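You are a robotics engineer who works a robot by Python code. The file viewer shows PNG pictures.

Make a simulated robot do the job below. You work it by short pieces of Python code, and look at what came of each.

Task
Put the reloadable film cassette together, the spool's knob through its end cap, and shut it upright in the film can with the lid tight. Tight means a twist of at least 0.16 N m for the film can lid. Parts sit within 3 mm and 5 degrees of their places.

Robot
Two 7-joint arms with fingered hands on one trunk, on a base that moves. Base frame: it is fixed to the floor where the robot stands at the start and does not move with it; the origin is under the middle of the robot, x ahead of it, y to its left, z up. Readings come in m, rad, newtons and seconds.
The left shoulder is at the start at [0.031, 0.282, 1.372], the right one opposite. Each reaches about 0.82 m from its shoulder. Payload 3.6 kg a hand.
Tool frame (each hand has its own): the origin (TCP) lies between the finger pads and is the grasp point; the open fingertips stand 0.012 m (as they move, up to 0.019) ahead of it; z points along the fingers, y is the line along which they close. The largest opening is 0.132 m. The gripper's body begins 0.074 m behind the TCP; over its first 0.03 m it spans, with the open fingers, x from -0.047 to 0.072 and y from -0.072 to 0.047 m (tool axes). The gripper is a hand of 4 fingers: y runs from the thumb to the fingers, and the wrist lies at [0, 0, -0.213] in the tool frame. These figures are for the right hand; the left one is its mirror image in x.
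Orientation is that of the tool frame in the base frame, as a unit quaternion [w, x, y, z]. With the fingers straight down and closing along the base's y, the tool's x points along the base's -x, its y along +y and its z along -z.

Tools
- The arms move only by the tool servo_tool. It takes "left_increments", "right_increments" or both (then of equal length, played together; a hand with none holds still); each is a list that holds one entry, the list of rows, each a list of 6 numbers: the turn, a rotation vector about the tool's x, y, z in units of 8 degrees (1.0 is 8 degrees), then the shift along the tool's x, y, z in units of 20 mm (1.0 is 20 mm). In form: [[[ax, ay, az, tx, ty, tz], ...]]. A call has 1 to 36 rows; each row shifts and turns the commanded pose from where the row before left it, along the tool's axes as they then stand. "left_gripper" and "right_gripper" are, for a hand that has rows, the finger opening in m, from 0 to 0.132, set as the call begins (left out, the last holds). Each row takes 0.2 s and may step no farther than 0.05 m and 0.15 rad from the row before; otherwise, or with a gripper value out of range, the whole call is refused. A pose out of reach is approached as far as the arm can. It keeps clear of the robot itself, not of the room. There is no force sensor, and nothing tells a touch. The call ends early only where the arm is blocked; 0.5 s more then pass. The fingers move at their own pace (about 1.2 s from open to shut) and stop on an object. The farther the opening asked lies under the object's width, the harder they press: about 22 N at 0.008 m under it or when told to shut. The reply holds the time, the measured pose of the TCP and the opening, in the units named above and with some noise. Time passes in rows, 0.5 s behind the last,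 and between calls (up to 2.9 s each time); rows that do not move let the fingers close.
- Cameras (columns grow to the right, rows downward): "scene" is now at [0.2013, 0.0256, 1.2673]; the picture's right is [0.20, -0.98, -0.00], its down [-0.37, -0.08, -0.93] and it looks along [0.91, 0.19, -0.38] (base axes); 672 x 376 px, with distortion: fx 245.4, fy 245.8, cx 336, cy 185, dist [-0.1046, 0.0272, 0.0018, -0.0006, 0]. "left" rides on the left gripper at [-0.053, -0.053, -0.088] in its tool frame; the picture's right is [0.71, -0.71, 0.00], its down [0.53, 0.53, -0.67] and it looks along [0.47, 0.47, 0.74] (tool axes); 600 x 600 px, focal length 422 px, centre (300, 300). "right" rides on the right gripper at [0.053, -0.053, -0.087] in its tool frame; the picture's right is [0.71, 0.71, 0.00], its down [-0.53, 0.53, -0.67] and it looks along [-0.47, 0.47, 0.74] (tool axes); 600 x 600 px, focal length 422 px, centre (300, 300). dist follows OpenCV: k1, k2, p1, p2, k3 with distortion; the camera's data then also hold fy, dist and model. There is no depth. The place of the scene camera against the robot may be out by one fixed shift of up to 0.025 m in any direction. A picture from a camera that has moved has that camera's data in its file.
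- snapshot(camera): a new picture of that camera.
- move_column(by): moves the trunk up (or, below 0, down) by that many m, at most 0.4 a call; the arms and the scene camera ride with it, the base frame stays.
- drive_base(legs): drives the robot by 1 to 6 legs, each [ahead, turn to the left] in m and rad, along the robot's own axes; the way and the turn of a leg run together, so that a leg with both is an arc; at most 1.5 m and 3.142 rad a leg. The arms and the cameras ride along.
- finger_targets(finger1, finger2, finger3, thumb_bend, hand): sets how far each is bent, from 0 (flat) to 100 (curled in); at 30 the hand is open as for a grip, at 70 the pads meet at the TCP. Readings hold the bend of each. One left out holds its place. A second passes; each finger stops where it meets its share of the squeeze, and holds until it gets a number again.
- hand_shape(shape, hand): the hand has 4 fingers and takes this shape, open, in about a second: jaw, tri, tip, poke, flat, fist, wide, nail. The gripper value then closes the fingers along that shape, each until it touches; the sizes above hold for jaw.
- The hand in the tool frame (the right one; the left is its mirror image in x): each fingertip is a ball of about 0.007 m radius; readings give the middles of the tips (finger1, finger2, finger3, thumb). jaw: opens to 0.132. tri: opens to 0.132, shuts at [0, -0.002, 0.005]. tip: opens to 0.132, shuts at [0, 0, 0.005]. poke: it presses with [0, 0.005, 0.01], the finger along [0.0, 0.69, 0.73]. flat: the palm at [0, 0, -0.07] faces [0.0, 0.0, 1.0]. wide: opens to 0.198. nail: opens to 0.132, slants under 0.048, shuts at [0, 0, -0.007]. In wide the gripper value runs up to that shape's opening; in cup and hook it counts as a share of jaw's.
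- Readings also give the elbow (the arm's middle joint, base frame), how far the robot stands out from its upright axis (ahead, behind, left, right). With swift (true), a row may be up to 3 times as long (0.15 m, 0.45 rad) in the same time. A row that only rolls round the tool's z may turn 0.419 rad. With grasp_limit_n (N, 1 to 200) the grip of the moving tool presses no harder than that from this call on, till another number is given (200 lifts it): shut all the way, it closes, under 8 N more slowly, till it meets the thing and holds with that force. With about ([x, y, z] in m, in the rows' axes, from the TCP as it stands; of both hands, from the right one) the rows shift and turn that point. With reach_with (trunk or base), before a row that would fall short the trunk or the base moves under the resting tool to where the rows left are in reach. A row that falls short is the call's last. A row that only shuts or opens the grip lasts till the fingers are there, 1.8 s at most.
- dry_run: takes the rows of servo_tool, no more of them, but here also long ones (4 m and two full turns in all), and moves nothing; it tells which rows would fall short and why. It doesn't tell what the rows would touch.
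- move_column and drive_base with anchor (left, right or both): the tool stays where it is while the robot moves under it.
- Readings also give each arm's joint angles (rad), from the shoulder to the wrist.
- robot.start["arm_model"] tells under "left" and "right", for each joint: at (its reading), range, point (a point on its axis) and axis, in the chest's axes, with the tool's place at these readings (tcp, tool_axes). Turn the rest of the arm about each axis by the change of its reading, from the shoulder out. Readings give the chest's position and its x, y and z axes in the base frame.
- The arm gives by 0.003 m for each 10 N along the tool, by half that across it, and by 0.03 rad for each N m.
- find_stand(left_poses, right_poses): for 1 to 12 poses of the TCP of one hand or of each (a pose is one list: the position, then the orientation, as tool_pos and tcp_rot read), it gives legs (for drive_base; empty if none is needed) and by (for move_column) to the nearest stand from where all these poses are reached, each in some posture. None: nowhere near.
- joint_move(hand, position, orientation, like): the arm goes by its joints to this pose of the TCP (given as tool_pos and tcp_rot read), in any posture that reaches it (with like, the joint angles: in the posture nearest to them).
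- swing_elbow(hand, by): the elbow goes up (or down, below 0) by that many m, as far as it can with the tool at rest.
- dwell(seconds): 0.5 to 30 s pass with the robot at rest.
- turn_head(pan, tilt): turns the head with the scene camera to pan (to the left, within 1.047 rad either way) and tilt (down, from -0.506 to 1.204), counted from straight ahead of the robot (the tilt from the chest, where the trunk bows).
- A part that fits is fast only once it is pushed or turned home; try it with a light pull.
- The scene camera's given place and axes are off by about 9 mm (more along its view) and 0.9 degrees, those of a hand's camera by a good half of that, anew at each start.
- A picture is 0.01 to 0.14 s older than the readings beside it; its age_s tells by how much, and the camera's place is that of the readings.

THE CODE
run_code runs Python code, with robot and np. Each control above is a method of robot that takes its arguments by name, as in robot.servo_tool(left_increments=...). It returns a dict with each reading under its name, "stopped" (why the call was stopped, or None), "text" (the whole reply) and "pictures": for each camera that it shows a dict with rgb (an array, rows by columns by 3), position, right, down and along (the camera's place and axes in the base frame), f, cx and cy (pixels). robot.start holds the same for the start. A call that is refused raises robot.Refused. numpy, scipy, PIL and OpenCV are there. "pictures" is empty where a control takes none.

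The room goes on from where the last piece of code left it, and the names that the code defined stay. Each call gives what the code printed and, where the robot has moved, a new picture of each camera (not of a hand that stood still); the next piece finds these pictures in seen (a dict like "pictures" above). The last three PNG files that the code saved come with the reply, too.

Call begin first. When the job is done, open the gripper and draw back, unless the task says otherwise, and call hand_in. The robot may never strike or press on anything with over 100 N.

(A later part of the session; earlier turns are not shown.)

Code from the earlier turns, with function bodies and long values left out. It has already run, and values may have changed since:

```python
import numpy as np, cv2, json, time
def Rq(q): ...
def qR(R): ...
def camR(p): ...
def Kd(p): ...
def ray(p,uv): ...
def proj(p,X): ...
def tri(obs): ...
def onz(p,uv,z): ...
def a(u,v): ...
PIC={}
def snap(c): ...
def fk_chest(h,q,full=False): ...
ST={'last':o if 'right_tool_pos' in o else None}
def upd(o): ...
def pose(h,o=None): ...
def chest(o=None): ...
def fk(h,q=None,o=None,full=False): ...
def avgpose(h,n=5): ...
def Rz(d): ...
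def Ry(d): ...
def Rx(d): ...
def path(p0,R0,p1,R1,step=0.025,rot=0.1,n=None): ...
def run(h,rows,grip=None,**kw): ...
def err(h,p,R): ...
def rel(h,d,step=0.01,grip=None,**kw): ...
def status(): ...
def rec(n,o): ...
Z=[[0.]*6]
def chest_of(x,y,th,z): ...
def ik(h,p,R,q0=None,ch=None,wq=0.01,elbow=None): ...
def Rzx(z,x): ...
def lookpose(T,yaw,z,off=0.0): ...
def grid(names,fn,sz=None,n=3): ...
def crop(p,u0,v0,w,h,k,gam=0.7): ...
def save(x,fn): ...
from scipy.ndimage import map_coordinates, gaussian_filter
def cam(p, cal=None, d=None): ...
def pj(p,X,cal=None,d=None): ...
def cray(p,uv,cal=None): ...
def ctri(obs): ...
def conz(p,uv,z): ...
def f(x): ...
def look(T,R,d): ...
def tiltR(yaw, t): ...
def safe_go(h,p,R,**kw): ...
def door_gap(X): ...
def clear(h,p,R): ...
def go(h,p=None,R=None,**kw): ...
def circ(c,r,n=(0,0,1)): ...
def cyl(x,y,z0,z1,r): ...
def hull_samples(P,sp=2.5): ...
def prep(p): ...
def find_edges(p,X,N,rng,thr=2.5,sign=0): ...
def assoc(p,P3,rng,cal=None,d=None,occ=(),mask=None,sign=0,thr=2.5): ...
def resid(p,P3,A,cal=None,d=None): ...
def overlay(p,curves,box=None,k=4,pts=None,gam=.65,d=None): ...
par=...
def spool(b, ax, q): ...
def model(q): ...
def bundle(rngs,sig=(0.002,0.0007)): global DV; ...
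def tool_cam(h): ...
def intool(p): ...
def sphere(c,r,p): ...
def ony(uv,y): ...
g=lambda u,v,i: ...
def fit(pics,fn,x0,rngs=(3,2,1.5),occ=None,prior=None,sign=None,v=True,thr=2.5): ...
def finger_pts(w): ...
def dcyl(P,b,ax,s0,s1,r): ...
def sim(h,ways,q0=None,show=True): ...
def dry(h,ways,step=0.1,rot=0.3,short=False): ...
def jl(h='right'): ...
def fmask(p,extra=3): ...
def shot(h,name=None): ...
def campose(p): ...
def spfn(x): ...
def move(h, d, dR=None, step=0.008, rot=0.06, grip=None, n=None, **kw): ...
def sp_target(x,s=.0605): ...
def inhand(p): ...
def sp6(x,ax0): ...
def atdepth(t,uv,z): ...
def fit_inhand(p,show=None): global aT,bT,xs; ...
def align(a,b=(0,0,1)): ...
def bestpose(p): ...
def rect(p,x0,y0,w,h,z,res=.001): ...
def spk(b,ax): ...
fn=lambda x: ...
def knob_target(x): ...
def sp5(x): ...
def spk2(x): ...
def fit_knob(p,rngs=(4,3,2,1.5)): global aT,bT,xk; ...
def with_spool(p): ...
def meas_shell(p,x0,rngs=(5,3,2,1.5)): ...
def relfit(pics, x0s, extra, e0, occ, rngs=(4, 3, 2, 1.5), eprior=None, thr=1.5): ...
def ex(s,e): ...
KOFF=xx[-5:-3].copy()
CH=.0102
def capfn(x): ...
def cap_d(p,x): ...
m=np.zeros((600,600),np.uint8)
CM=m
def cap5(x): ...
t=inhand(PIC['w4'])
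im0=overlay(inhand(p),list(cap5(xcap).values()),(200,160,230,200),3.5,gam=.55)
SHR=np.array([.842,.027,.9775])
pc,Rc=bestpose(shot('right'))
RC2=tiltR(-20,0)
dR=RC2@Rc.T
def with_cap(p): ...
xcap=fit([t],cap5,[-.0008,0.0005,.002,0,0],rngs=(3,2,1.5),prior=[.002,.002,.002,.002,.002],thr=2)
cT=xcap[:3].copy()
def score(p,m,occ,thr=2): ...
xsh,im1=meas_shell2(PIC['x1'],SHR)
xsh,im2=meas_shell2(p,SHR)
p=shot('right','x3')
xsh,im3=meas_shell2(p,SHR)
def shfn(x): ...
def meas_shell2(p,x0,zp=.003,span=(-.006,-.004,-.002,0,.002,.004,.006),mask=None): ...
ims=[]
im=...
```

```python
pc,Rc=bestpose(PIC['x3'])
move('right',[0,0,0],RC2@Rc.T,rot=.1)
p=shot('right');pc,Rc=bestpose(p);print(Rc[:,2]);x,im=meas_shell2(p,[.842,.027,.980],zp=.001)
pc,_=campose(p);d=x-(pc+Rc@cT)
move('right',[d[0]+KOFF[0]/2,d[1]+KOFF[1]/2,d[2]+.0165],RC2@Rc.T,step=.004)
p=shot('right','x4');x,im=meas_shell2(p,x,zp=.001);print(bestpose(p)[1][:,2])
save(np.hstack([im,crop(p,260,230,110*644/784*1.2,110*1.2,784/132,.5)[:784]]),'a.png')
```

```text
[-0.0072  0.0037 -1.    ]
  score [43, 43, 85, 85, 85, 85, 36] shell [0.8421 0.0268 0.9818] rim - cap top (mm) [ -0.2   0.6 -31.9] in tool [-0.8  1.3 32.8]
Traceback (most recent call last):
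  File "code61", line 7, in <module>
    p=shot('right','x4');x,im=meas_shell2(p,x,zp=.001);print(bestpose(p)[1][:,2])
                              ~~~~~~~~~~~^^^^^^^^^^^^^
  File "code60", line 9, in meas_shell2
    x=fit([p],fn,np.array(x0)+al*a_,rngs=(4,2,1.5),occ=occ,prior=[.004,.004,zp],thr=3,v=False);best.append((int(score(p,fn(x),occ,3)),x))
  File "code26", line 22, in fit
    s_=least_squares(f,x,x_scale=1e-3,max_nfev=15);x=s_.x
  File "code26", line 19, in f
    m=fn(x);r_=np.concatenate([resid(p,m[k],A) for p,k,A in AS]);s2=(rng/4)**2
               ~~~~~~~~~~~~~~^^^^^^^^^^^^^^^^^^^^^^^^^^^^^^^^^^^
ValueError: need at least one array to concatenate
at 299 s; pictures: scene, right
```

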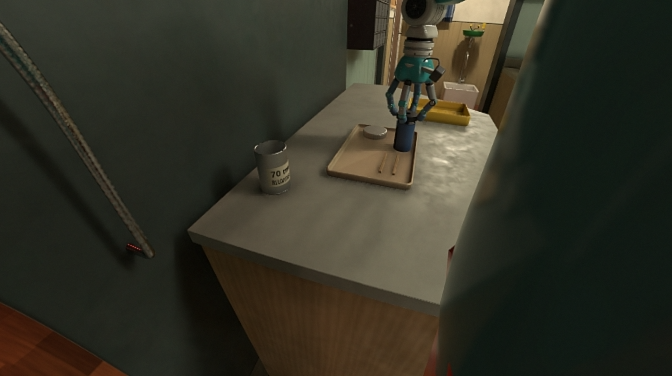

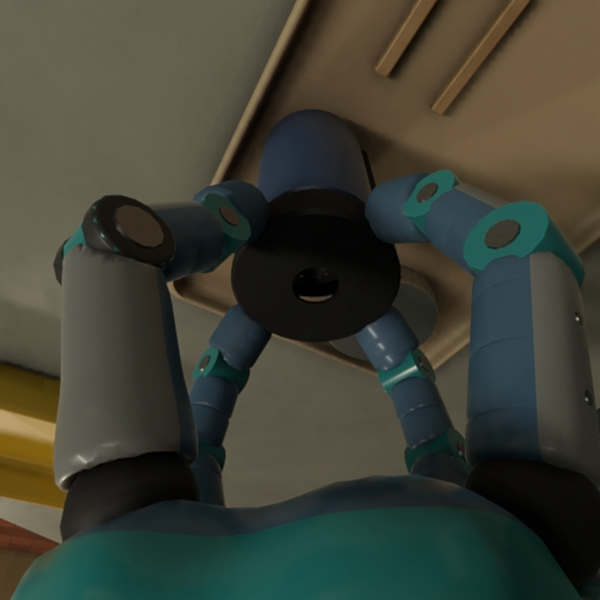

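```python
_fit=fit
def fit(pics,fn,x0,**kw):
    try: return _fit(pics,fn,x0,**kw)
    except ValueError: return np.array(x0,float)
p=PIC['x4'];x,im=meas_shell2(p,x,zp=.001,span=(-.003,-.0015,0,.0015,.003));print(bestpose(p)[1][:,2])
def knobview(p,x):
    pc,Rc=campose(p);k=np.array(x)+[*KOFF,.0118]
    a_=overlay(p,[circ(k,.0047),circ(pc+Rc@cT,par['holer'])],(275,245,80,80),9.8,gam=.4);return np.hstack([a_,crop(p,275,245,80,80,9.8,.4)])
save(im,'a.png');save(knobview(p,x),'b.png')
```

```text
score [80, 81, 81, 81, 81] shell [0.8416 0.0262 0.9809] rim - cap top (mm) [ -0.1   0.3 -16.8] in tool [-0.7  1.  17.6]
[-0.0003  0.0059 -1.    ]
at 299 s; pictures: a.png, b.png
```

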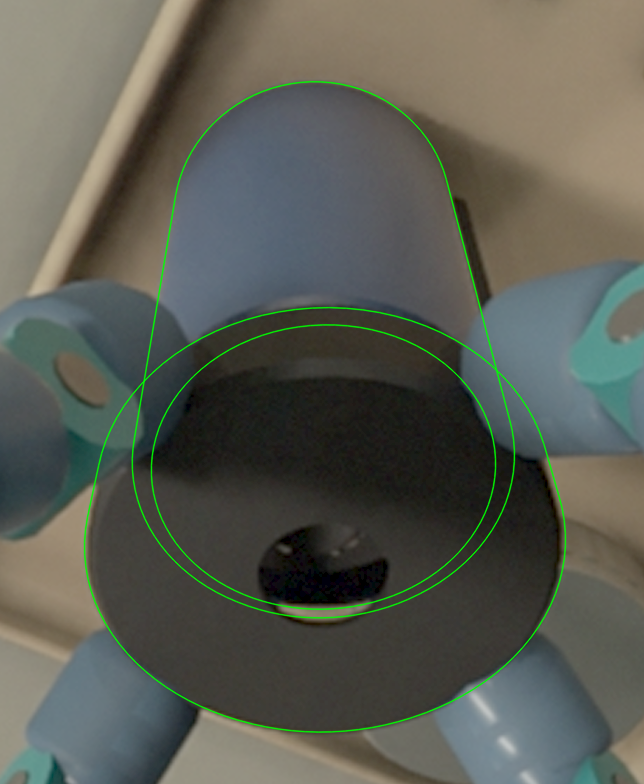

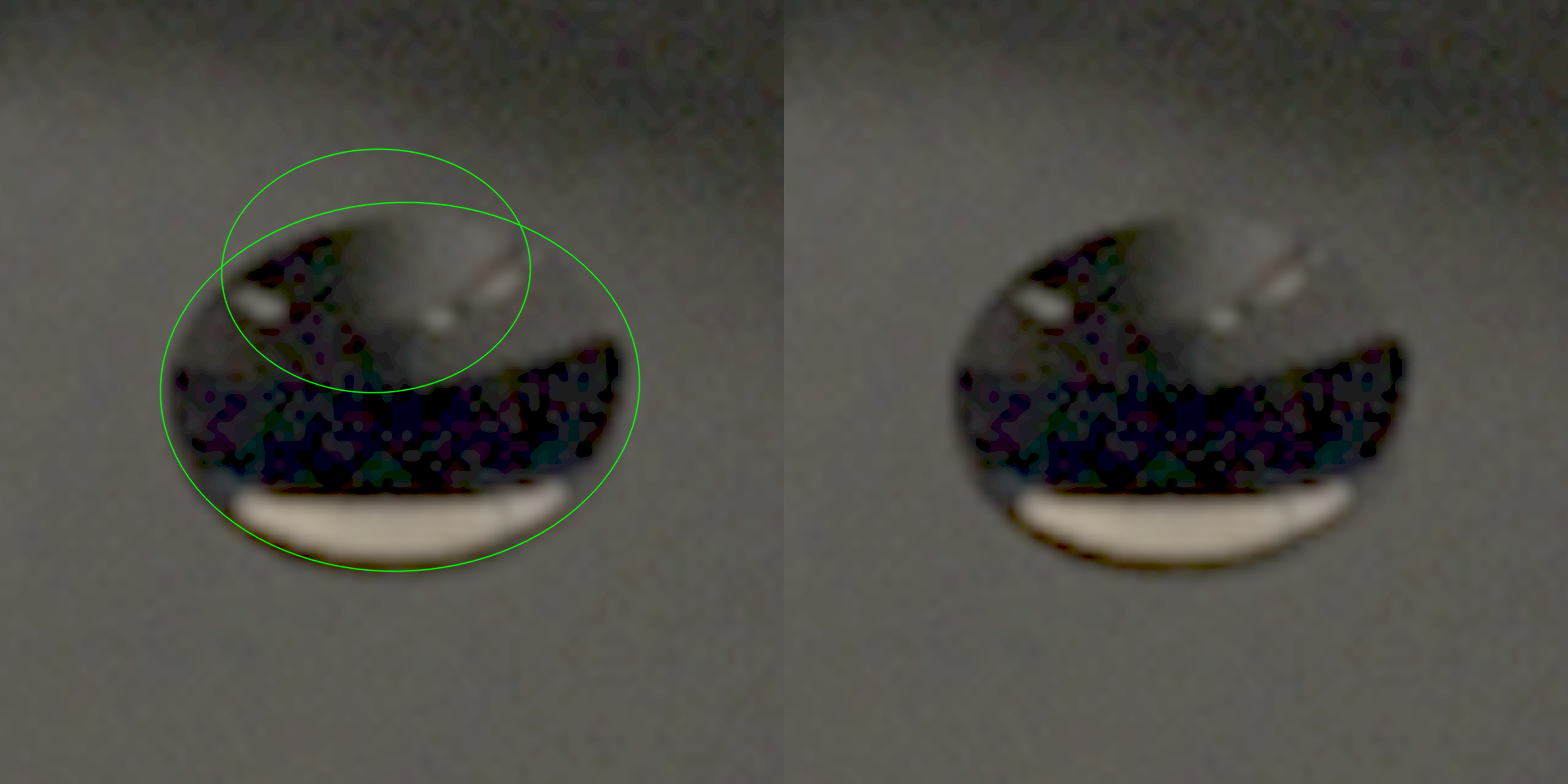

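```python
ims=[]
for dz in(.003,.002):
    move('right',[0,0,-dz],step=.0015)
    p=shot('right');x,im=meas_shell2(p,x,zp=.001,span=(-.0015,0,.0015));ims.append(crop(p,275,245,80,80,9,.4))
PIC['x5']=p
save(np.hstack(ims),'a.png')
```

```text
score [80, 80, 80] shell [0.8411 0.0271 0.9812] rim - cap top (mm) [ -0.7   0.  -14.2] in tool [-0.3  0.6 15.1]
  score [60, 78, 78] shell [0.8423 0.0267 0.9811] rim - cap top (mm) [  0.    0.7 -12.4] in tool [-0.7  1.5 13.2]
at 302 s; pictures: scene, right, a.png
```

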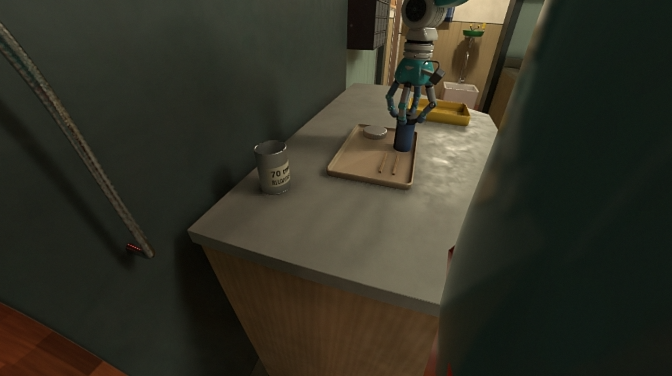

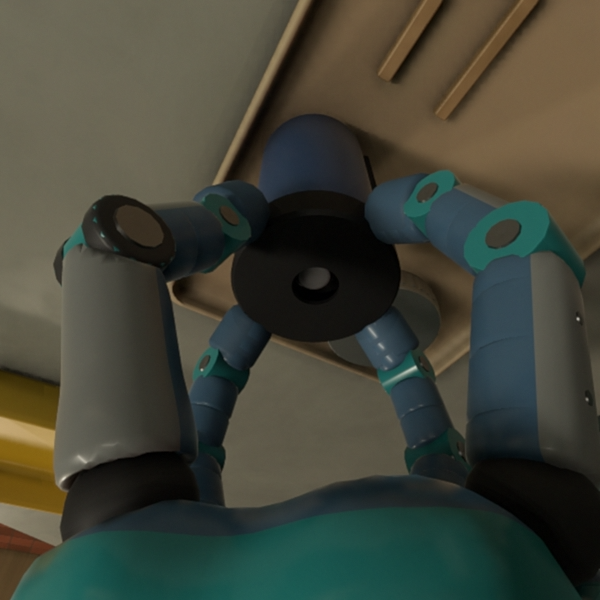

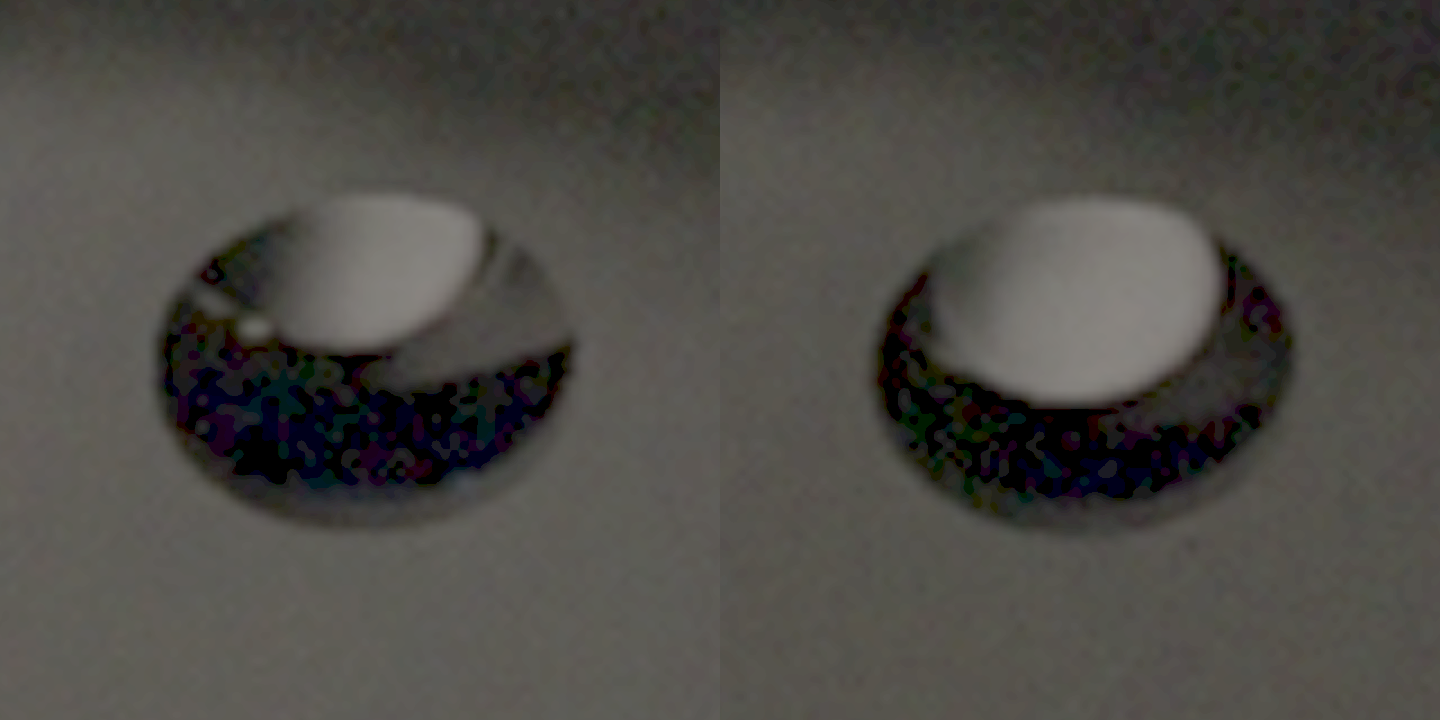

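```python
ims=[]
for dz in(.002,.002,.002):
    move('right',[0,0,-dz],step=.001)
    p=shot('right');x,im=meas_shell2(p,x,zp=.001,span=(-.0015,0,.0015));ims.append(crop(p,225,100,180,250,3.4,.45));print(p['tips'].tolist(),fk('right')[0])
PIC['x6']=p
save(np.hstack(ims),'a.png')
```

```text
score [74, 74, 74] shell [0.8428 0.0271 0.981 ] rim - cap top (mm) [  0.5   0.9 -10.3] in tool [-1.1  1.8 11.2]
[[0.0279, -0.0001, 0.005], [0.0002, 0.0287, 0.0051], [-0.0301, 0.0003, 0.0033], [-0.0008, -0.0289, 0.0053]] [0.8385 0.0253 0.9945]
  score [72, 72, 72] shell [0.8408 0.0266 0.9814] rim - cap top (mm) [-0.2  0.8 -8.2] in tool [-0.5  1.5  9. ]
[[0.0279, -0.0001, 0.005], [0.0002, 0.0287, 0.0051], [-0.0288, -0.0004, 0.0051], [-0.0008, -0.0289, 0.0053]] [0.8397 0.0243 0.992 ]
  score [25, 73, 73] shell [0.8427 0.0285 0.9813] rim - cap top (mm) [-0.6  0.1 -6.3] in tool [-0.4  0.7  7.1]
[[0.0279, -0.0001, 0.005], [0.0002, 0.0287, 0.0051], [-0.0294, -0.0005, 0.0036], [-0.0008, -0.0289, 0.0053]] [0.8397 0.025  0.99  ]
at 306 s; pictures: scene, right, a.png
```

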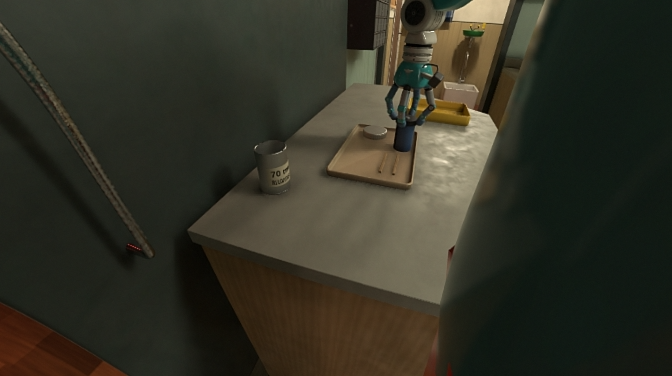

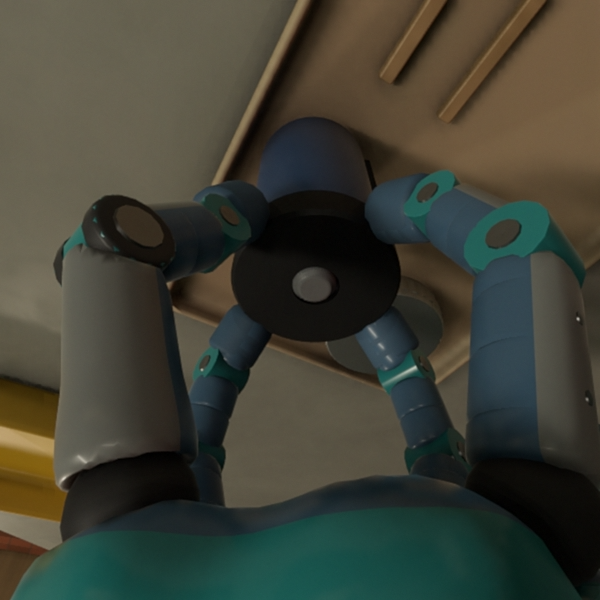

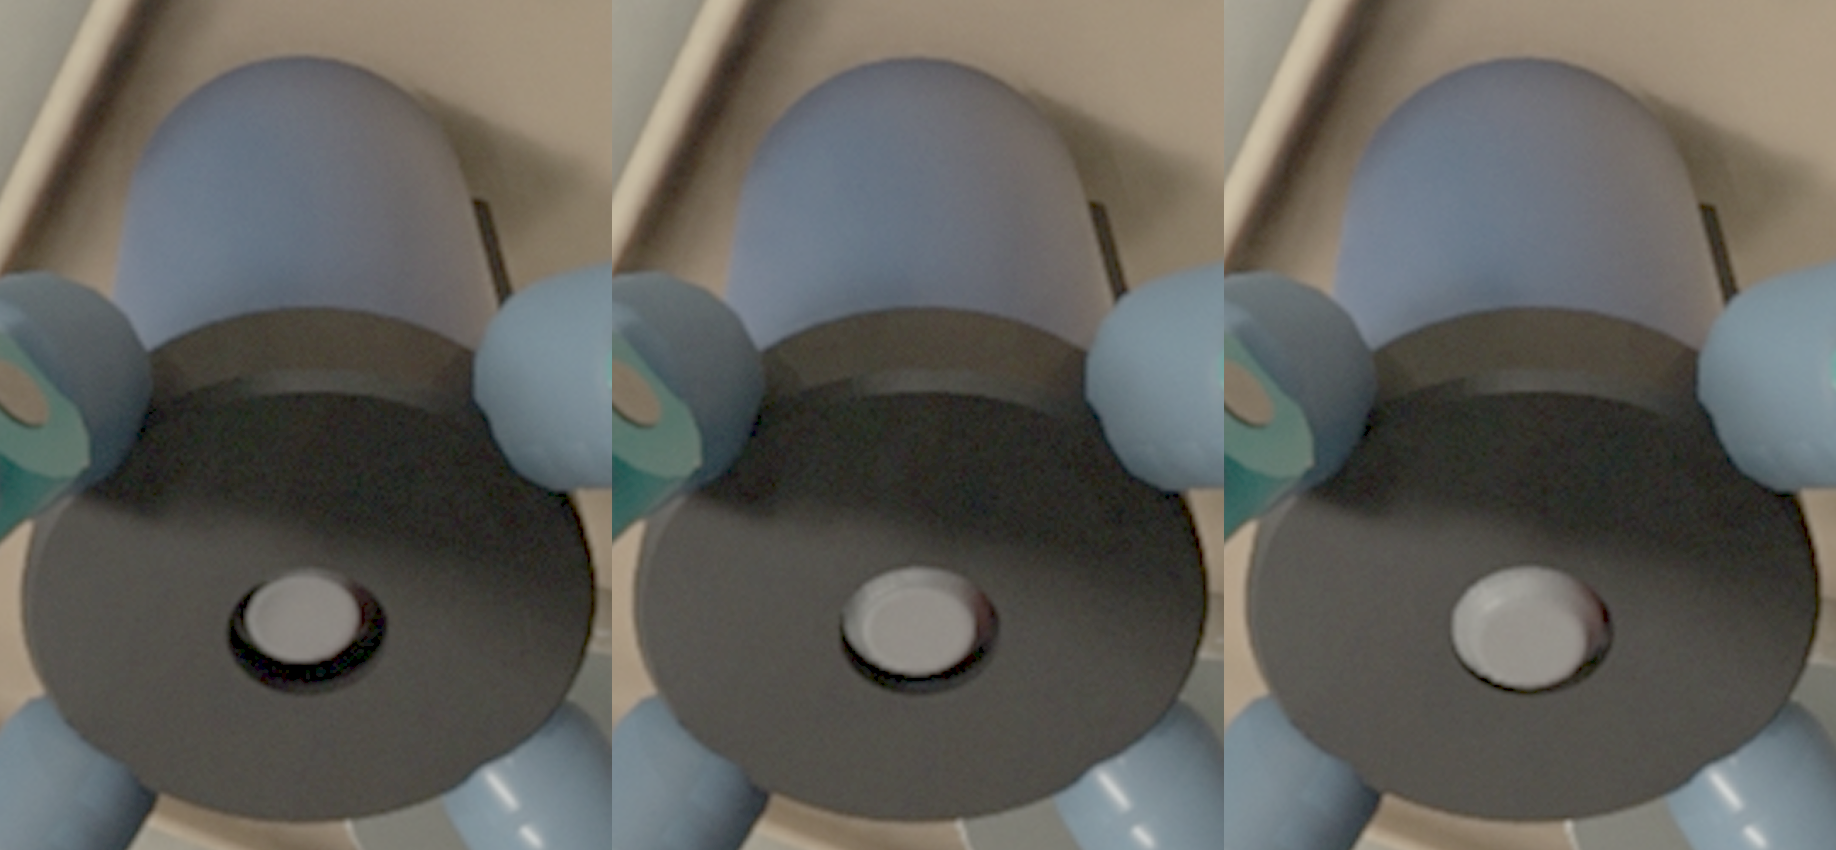

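```python
def knob_v(p):
    g=p['rgb'][262:335,295:337].astype(float).mean(2);g=gaussian_filter(g,.7);c=g[:,14:26].mean(1);th=(c.max()+c[-8:].mean())/2
    i=np.where(c>th)[0].max();return 262+i+(c[i]-th)/(c[i]-c[min(i+1,len(c)-1)]+1e-9)
print(knob_v(PIC['x6']))
ims=[]
for dz in(.002,.002,.002,.002):
    move('right',[0,0,-dz],step=.001)
    p=shot('right');x,im=meas_shell2(p,x,zp=.001,span=(-.0015,0,.0015));ims.append(crop(p,225,100,180,250,2.6,.45));print('   knob v %.1f'%knob_v(p),fk('right')[0],p['tips'][:,2])
PIC['x7']=p
save(np.hstack(ims),'a.png')
```

```text
300.6207126497276
  score [17, 37, 24] shell [0.8416 0.0257 0.9818] rim - cap top (mm) [-0.4 -0.  -2.6] in tool [-0.5  0.7  3.5]
   knob v 305.5 [0.8391 0.0254 0.9873] [0.005  0.0051 0.0036 0.0053]
  score [67, 67, 67] shell [0.8415 0.0263 0.9811] rim - cap top (mm) [-1.  -0.2 -1.3] in tool [-0.1  0.3  2.1]
   knob v 311.4 [0.8403 0.025  0.9853] [0.005  0.0051 0.0036 0.0053]
  score [69, 69, 69] shell [0.841  0.0273 0.9804] rim - cap top (mm) [-0.3 -0.  -0.2] in tool [-0.7  0.7  1.1]
   knob v 316.2 [0.8398 0.0256 0.9842] [0.005  0.0045 0.0036 0.0053]
  score [15, 45, 70] shell [0.8429 0.0268 0.9803] rim - cap top (mm) [-0.3 -0.2  0.2] in tool [-0.7  0.6  0.6]
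   knob v 317.8 [0.8397 0.0249 0.9822] [0.005  0.0045 0.0036 0.0053]
at 312 s; pictures: scene, right, a.png
```

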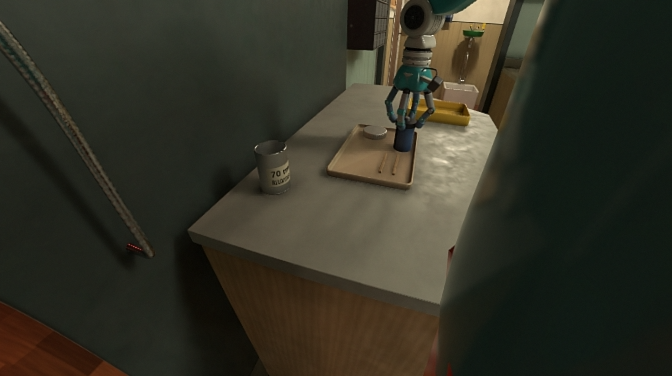

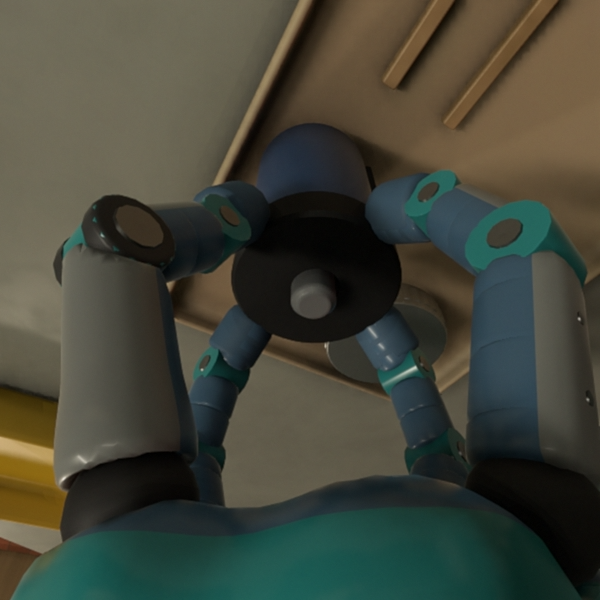

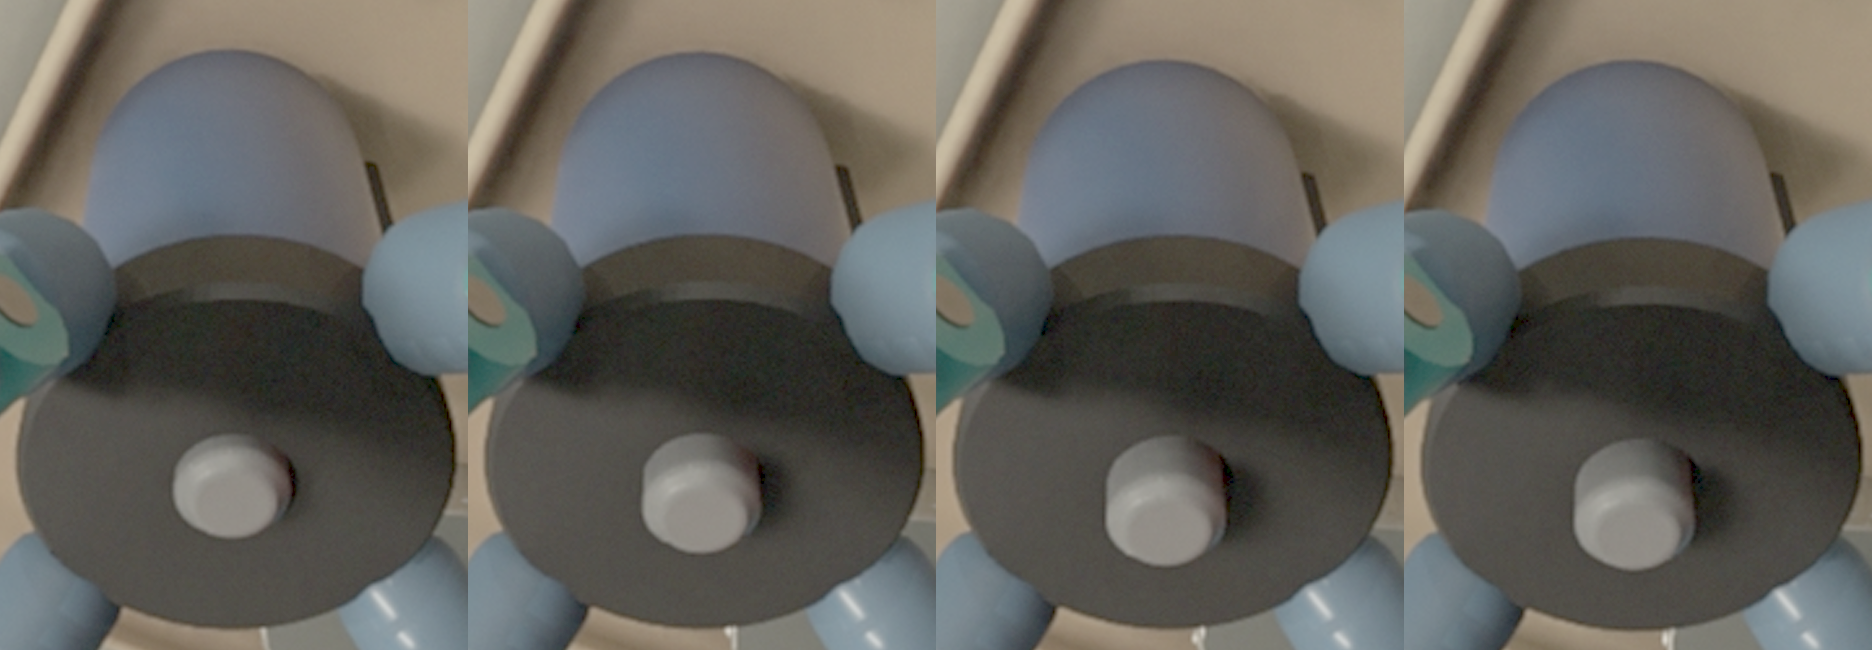

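```python
def cap_v(p):
    g=gaussian_filter(p['rgb'][330:352,305:327].astype(float).mean(2),.7).mean(1);th=(g[:4].mean()+g[-4:].mean())/2
    i=np.where(g<th)[0].max();return 330+i+(th-g[i])/(g[min(i+1,len(g)-1)]-g[i]+1e-9)
print(knob_v(PIC['x7']),cap_v(PIC['x7']))
ims=[];tot=0
for dz in(.002,.002,.002):
    o=move('right',[0,0,-dz],step=.001,grasp_limit_n=22);tot+=dz
    p=shot('right');ims.append(crop(p,225,100,180,250,2.6,.45));print('   knob v %.1f cap v %.1f'%(knob_v(p),cap_v(p)),fk('right')[0],campose(p)[0],p['tcp'],p['tips'][:,2],o['right_grip_width'],ST['last']['chest position'])
    if o['stopped']: break
PIC['x8']=p
save(np.hstack(ims),'a.png')
```

```text
317.78920701940115 342.1950593030424
   knob v 319.4 cap v 343.4 [0.8398 0.0256 0.9822] [0.8412 0.0249 0.9816] [0.8397 0.0266 0.9805] [0.005  0.004  0.0036 0.0032] 0.0468 [0.121, -0.0186, 1.3063]
   knob v 320.2 cap v 344.0 [0.8387 0.0259 0.9808] [0.8413 0.0255 0.9808] [0.8399 0.0264 0.9802] [0.005  0.004  0.0036 0.0041] 0.0468 [0.1202, -0.0186, 1.3054]
   knob v 320.9 cap v 344.6 [0.8393 0.0258 0.9804] [0.8414 0.0255 0.9805] [0.8413 0.0255 0.9804] [0.0056 0.004  0.0036 0.0047] 0.0467 [0.1198, -0.0187, 1.3054]
at 317 s; pictures: scene, a.png
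```

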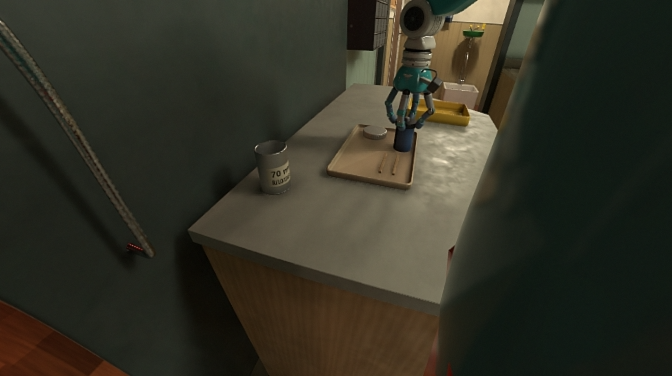

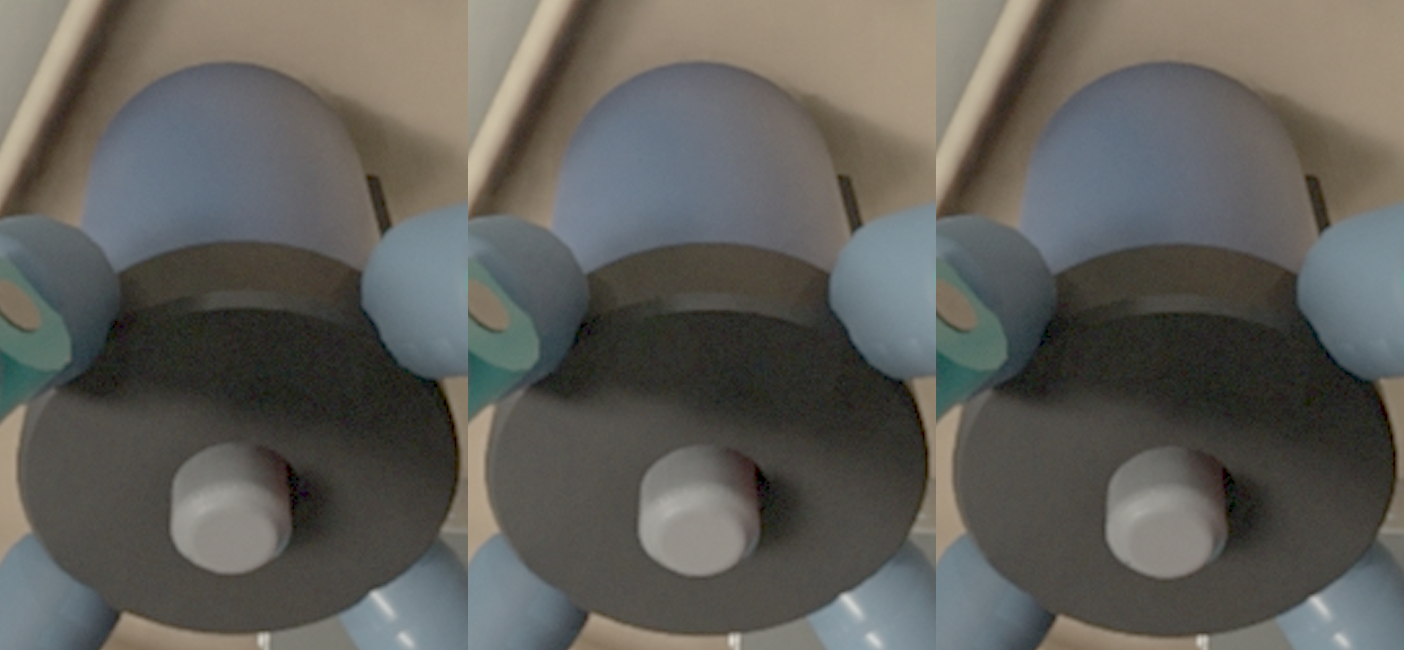

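```python
ims=[]
for dz in(.008,.004,.005):
    o=move('right',[0,0,dz],step=.002)
    p=shot('right');ims.append(crop(p,225,100,180,250,3,.45));print('   knob v %.1f cap v %.1f'%(knob_v(p),cap_v(p)),fk('right')[0],campose(p)[0],p['tcp'])
PIC['x9']=p
save(np.hstack(ims),'a.png')
```

```text
knob v 318.2 cap v 342.6 [0.839  0.0258 0.983 ] [0.8408 0.0262 0.9808] [0.8405 0.0258 0.9808]
   knob v 317.8 cap v 342.5 [0.8396 0.0248 0.9866] [0.8422 0.0247 0.9847] [0.84   0.025  0.9843]
   knob v 317.8 cap v 342.3 [0.8397 0.025  0.9918] [0.8417 0.0258 0.9896] [0.8408 0.0246 0.99  ]
at 321 s; pictures: scene, right, a.png
```

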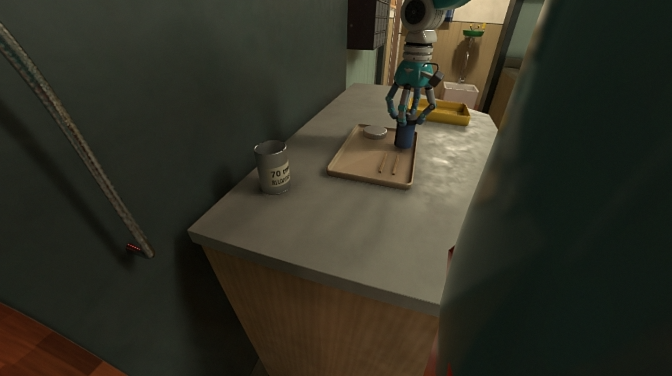

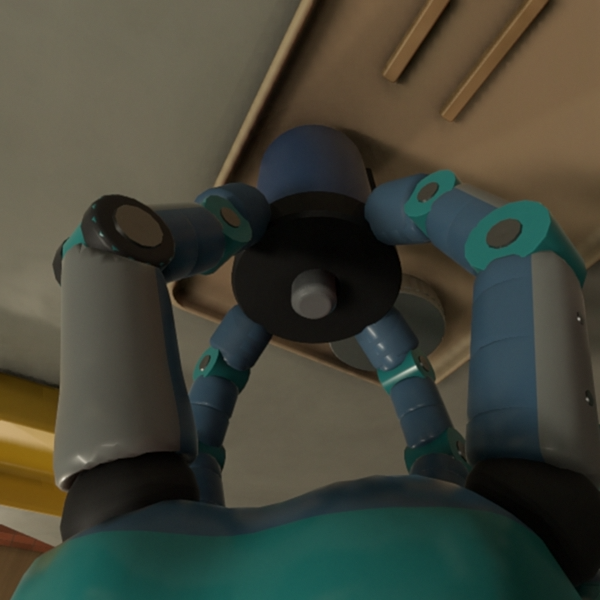

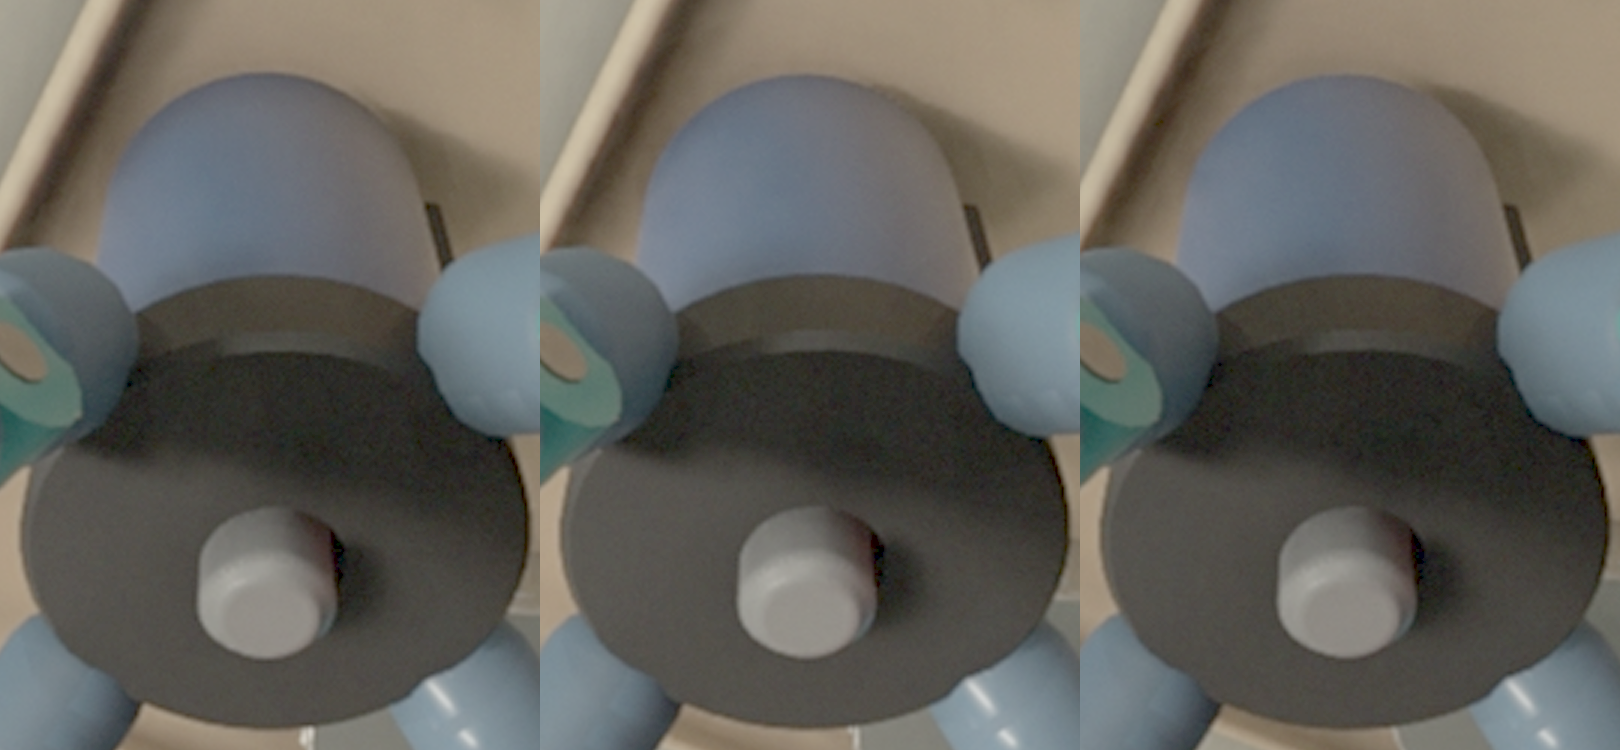

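```python
move('right',[0,0,-.009],step=.002)
run('right',Z*3,grip=.056);run('right',Z*2,grip=.085)
move('right',[0,0,.035],step=.008);shot('right','y1')
safe_go('right',(.80,.045,1.025),tiltR(-75,-12));shot('right','y2')
safe_go('right',(.83,.02,1.04),tiltR(-20,0))
safe_go('right',(.85,-.015,1.025),tiltR(55,-12));shot('right','y3');jl()
def ex(s,e):
    # s: centre of the cap's top; e: shell's foot below it, knob x, y, top, cap tilt
    s=np.array(s);r=par['shr'];ax=np.array([e[4],e[5],1.])
    d=dict(cap=np.vstack([circ(s-ax*CH,par['capr'],ax),circ(s-ax*.001,par['capr'],ax),circ(s,par['capr']-.001,ax)]))
    d['sh']=np.vstack([circ(s-[0,0,e[0]],r-.0006),circ(s-[0,0,e[0]-.0008],r),circ(s-[0,0,.008],r)])
    c=s+[e[1],e[2],0];d['end']=circ(c+[0,0,e[3]],.0047);d['knob']=np.vstack([circ(c,.0065),circ(c+[0,0,e[3]-.003],.0065),d['end']]);return d
pics=[PIC[n] for n in('y1','y2','y3')]
xx,ims=relfit(pics,[[.8415,.0263,.980]]*3,ex,[.072,0,0,.0095,0,0],{'sh':['cap']},rngs=(7,5,3,2,1.5),eprior=[.003]*4+[.01,.01],thr=2)
save(np.hstack(ims),'a.png')
```

```text
right at [0.7996 0.0455 1.0229] err mm [ 0.4 -0.5  2.1] deg [-0.43 -0.05  0.34] w 0.0847
right at [0.8307 0.0196 1.0428] err mm [-0.7  0.4 -2.8] deg [ 0.21 -0.15  0.04] w 0.0847
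right at [ 0.85   -0.0151  1.0234] err mm [0.  0.1 1.6] deg [-0.02 -0.04 -0.25] w 0.0847
   q [ 0.686  1.951 -1.456  1.543  2.316 -0.785 -1.923] el [0.6766, -0.2029, 1.4014] chest z 1.3066 t 336.5
[[0.8424 0.0259 0.9808]
 [0.8424 0.0247 0.981 ]
 [0.8431 0.0249 0.9819]] [ 71.7391   0.487   -0.5786   8.6785 -15.4062 -10.5387]
at 336 s; pictures: scene, right, a.png
```

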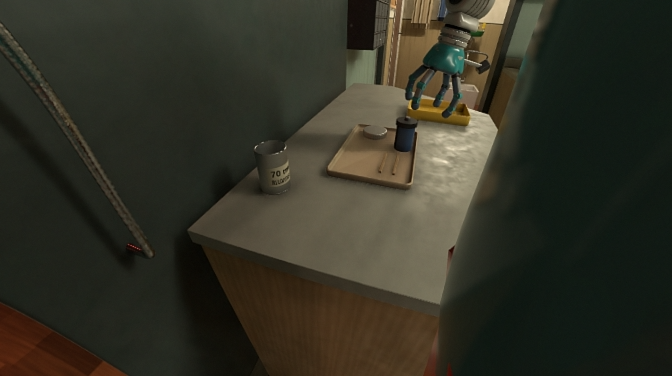

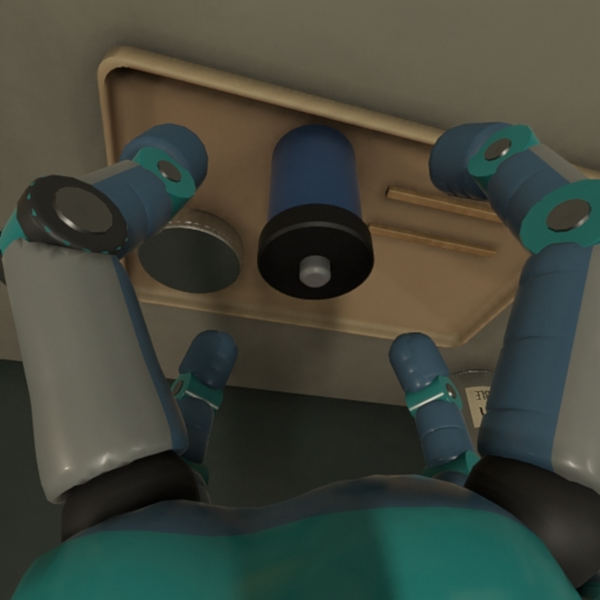

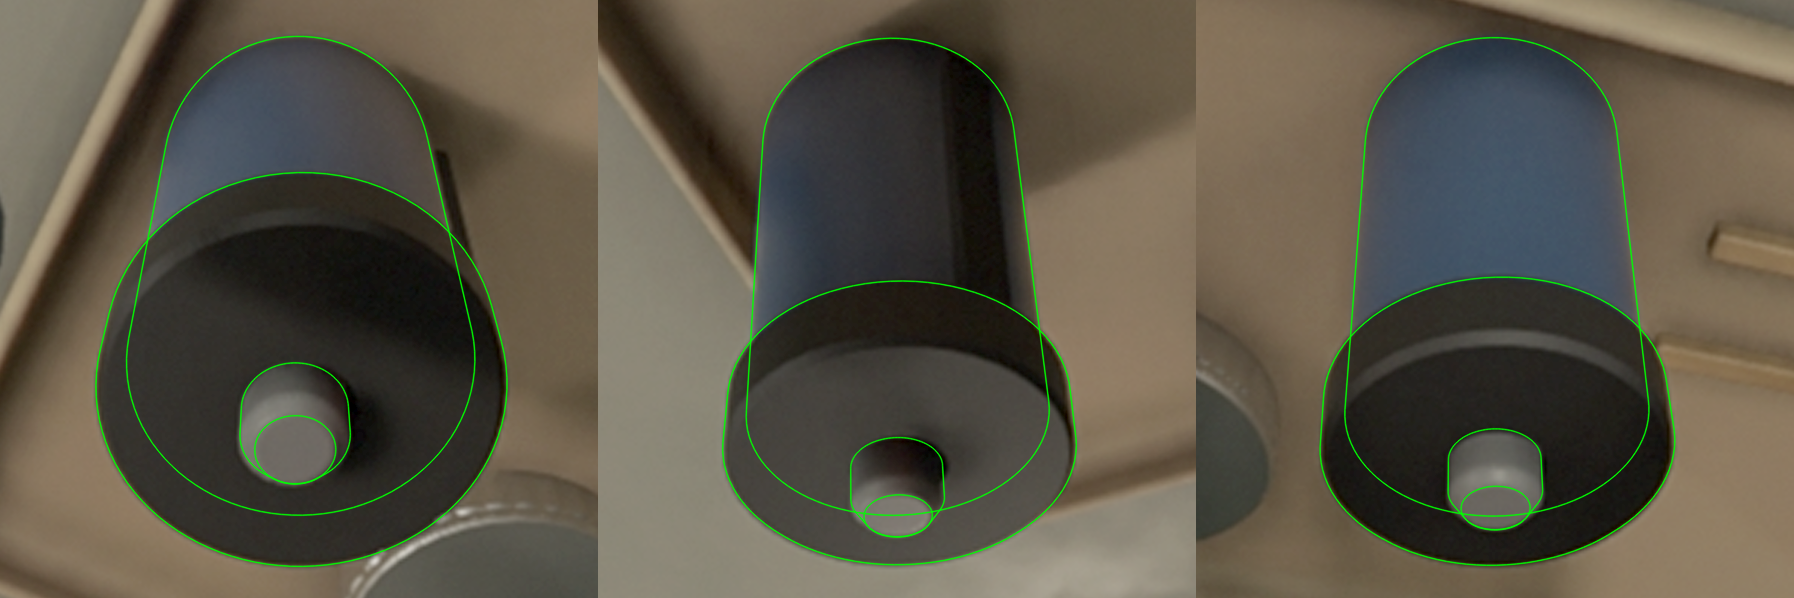

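```python
EC=xx[-6:].copy();EC[4:]=0
CASS=np.array([.8425,.0252,.981])
RK2=tiltR(0,0)
safe_go('right',CASS+[0,0,.05],RK2,grip=.03)
p=shot('right');cfn=lambda x:ex(x,EC)
def meas_cass(p,x0,zp=.002):
    best=[];al=p['along']*[1,1,0];al/=np.linalg.norm(al);occ={'sh':['cap']}
    for a_ in(-.002,0,.002):
        x=fit([p],cfn,np.array(x0)+al*a_,rngs=(4,2,1.5),occ=occ,prior=[.003,.003,zp],thr=2,v=False);best.append((int(score(p,cfn(x),occ)),x))
    sc,x=max(best,key=lambda b:b[0]);d=x+[EC[1],EC[2],.0125]-campose(p)[0];print([b[0] for b in best],x,'to go',(d*1000).round(1),'tool z',bestpose(p)[1][:,2]);return x,d
x,d=meas_cass(p,CASS)
move('right',d+[0,0,.008],RK2@bestpose(p)[1].T,step=.006)
p=shot('right');x,d=meas_cass(p,x)
move('right',d+[0,0,.002],step=.003,grip=.022)
p=shot('right','z1');x,d=meas_cass(p,x)
save(overlay(p,list(cfn(x).values()),(200,100,230,250),4,gam=.5),'a.png')
```

```text
right at [0.8423 0.0251 1.0324] err mm [ 0.2  0.1 -1.4] deg [0.   0.23 0.34] w 0.0302
[215, 216, 216] [0.8422 0.0257 0.9816] to go [ -1.3  -0.6 -37.5] tool z [ 0.0032  0.0002 -1.    ]
[249, 249, 249] [0.8419 0.0263 0.981 ] to go [ 0.   0.9 -9.2] tool z [ 0.0033  0.001  -1.    ]
[45, 210, 210] [0.8421 0.0269 0.9817] to go [ 0.2 -0.4 -1.3] tool z [ 0.0022  0.0012 -1.    ]
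at 343 s; pictures: scene, right, a.png
```

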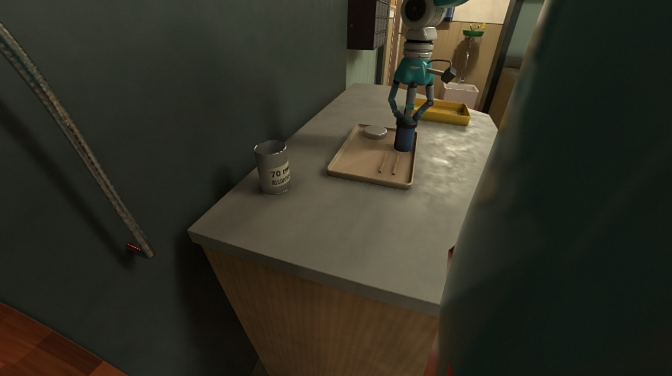

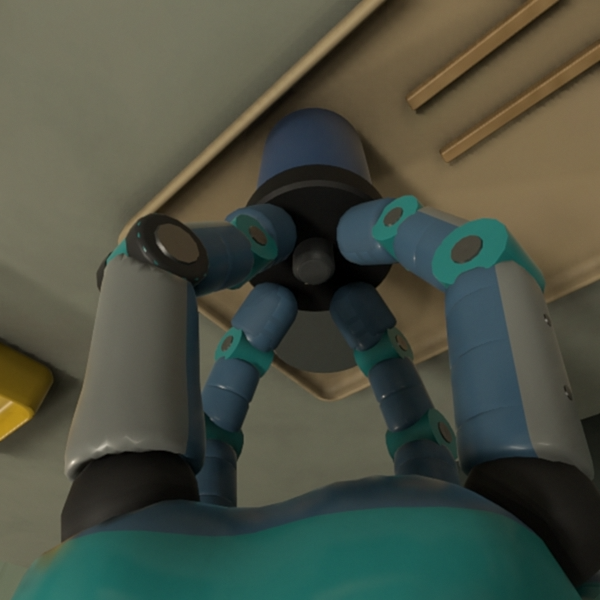

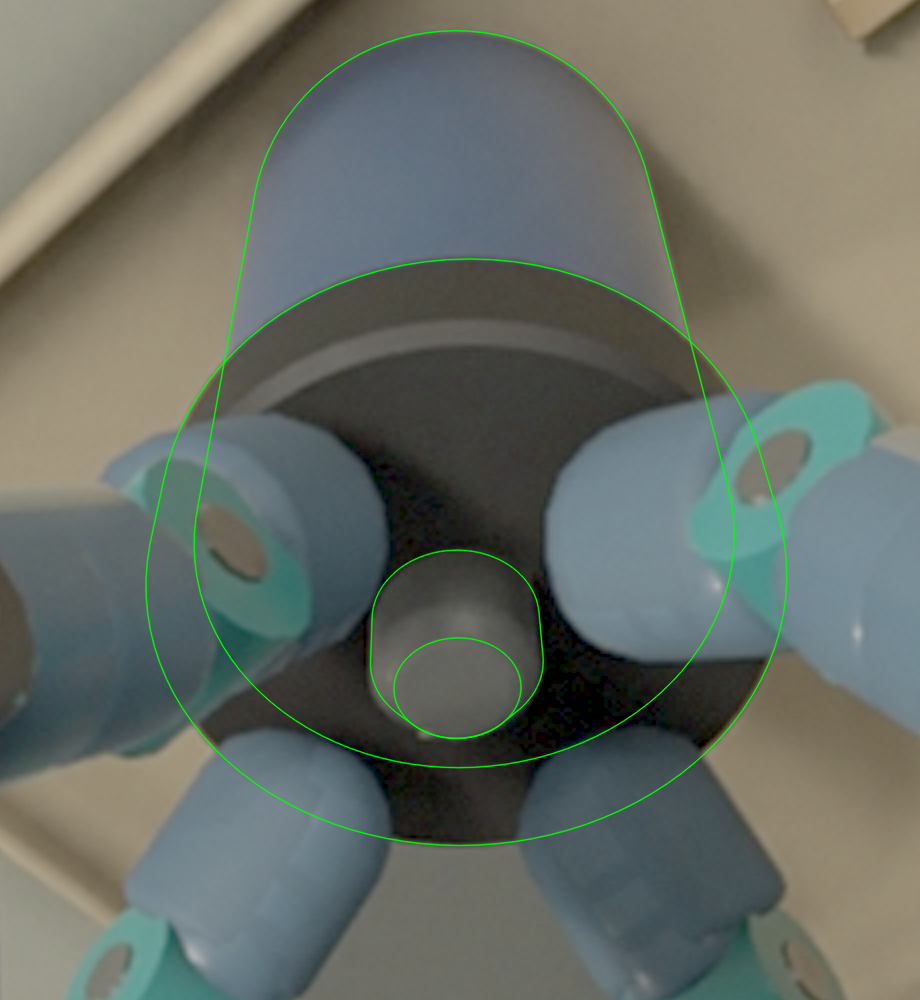

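```python
move('right',[.0002,-.0003,-.0012])
p=shot('right','z2');x,d=meas_cass(p,x);print(p['tips'].tolist())
o=run('right',Z*4,grip=0.0,grasp_limit_n=14);print(o['right_grip_width'],o['right_fingertips'])
p=shot('right','z3');x,d=meas_cass(p,x)
o=move('right',[0,0,.006],step=.002);print(o['right_grip_width'],o['right_fingertips'])
p=shot('right','z4');x4,d=meas_cass(p,x+[0,0,.006])
upd(robot.dwell(seconds=3));p=shot('right','z5');x4,d=meas_cass(p,x4)
save(np.hstack([crop(PIC[n],225,90,180,240,3.3,.5) for n in('z3','z4','z5')]),'a.png')
```

```text
[222, 222, 222] [0.842  0.0268 0.9818] to go [-0.2  0.1 -0.7] tool z [ 0.0034  0.0012 -1.    ]
[[0.0176, 0.0, 0.0051], [0.0005, 0.0165, 0.0054], [-0.0183, -0.0001, 0.0048], [0.0001, -0.0169, 0.005]]
0.0076 [[0.0094, 0.0002, 0.005], [-0.0005, 0.0088, 0.0046], [-0.0089, 0.0004, 0.004], [-0.0003, -0.0092, 0.0047]]
[144, 144, 144] [0.8433 0.0269 0.9807] to go [ 1.   0.4 -3.6] tool z [ 0.0039  0.0026 -1.    ]
0.0026 [[0.0071, 0.0, 0.005], [-0.0007, 0.0072, 0.0055], [-0.0078, -0.0002, 0.0042], [0.0005, -0.0084, 0.0044]]
[156, 156, 85] [0.8446 0.0262 0.9815] to go [ 0.4  0.1 -8.2] tool z [ 0.0037  0.002  -1.    ]
[88, 150, 149] [0.8436 0.0279 0.9794] to go [ 1.   0.2 -9.6] tool z [-0.0044  0.0013 -1.    ]
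at 351 s; pictures: scene, right, a.png
```

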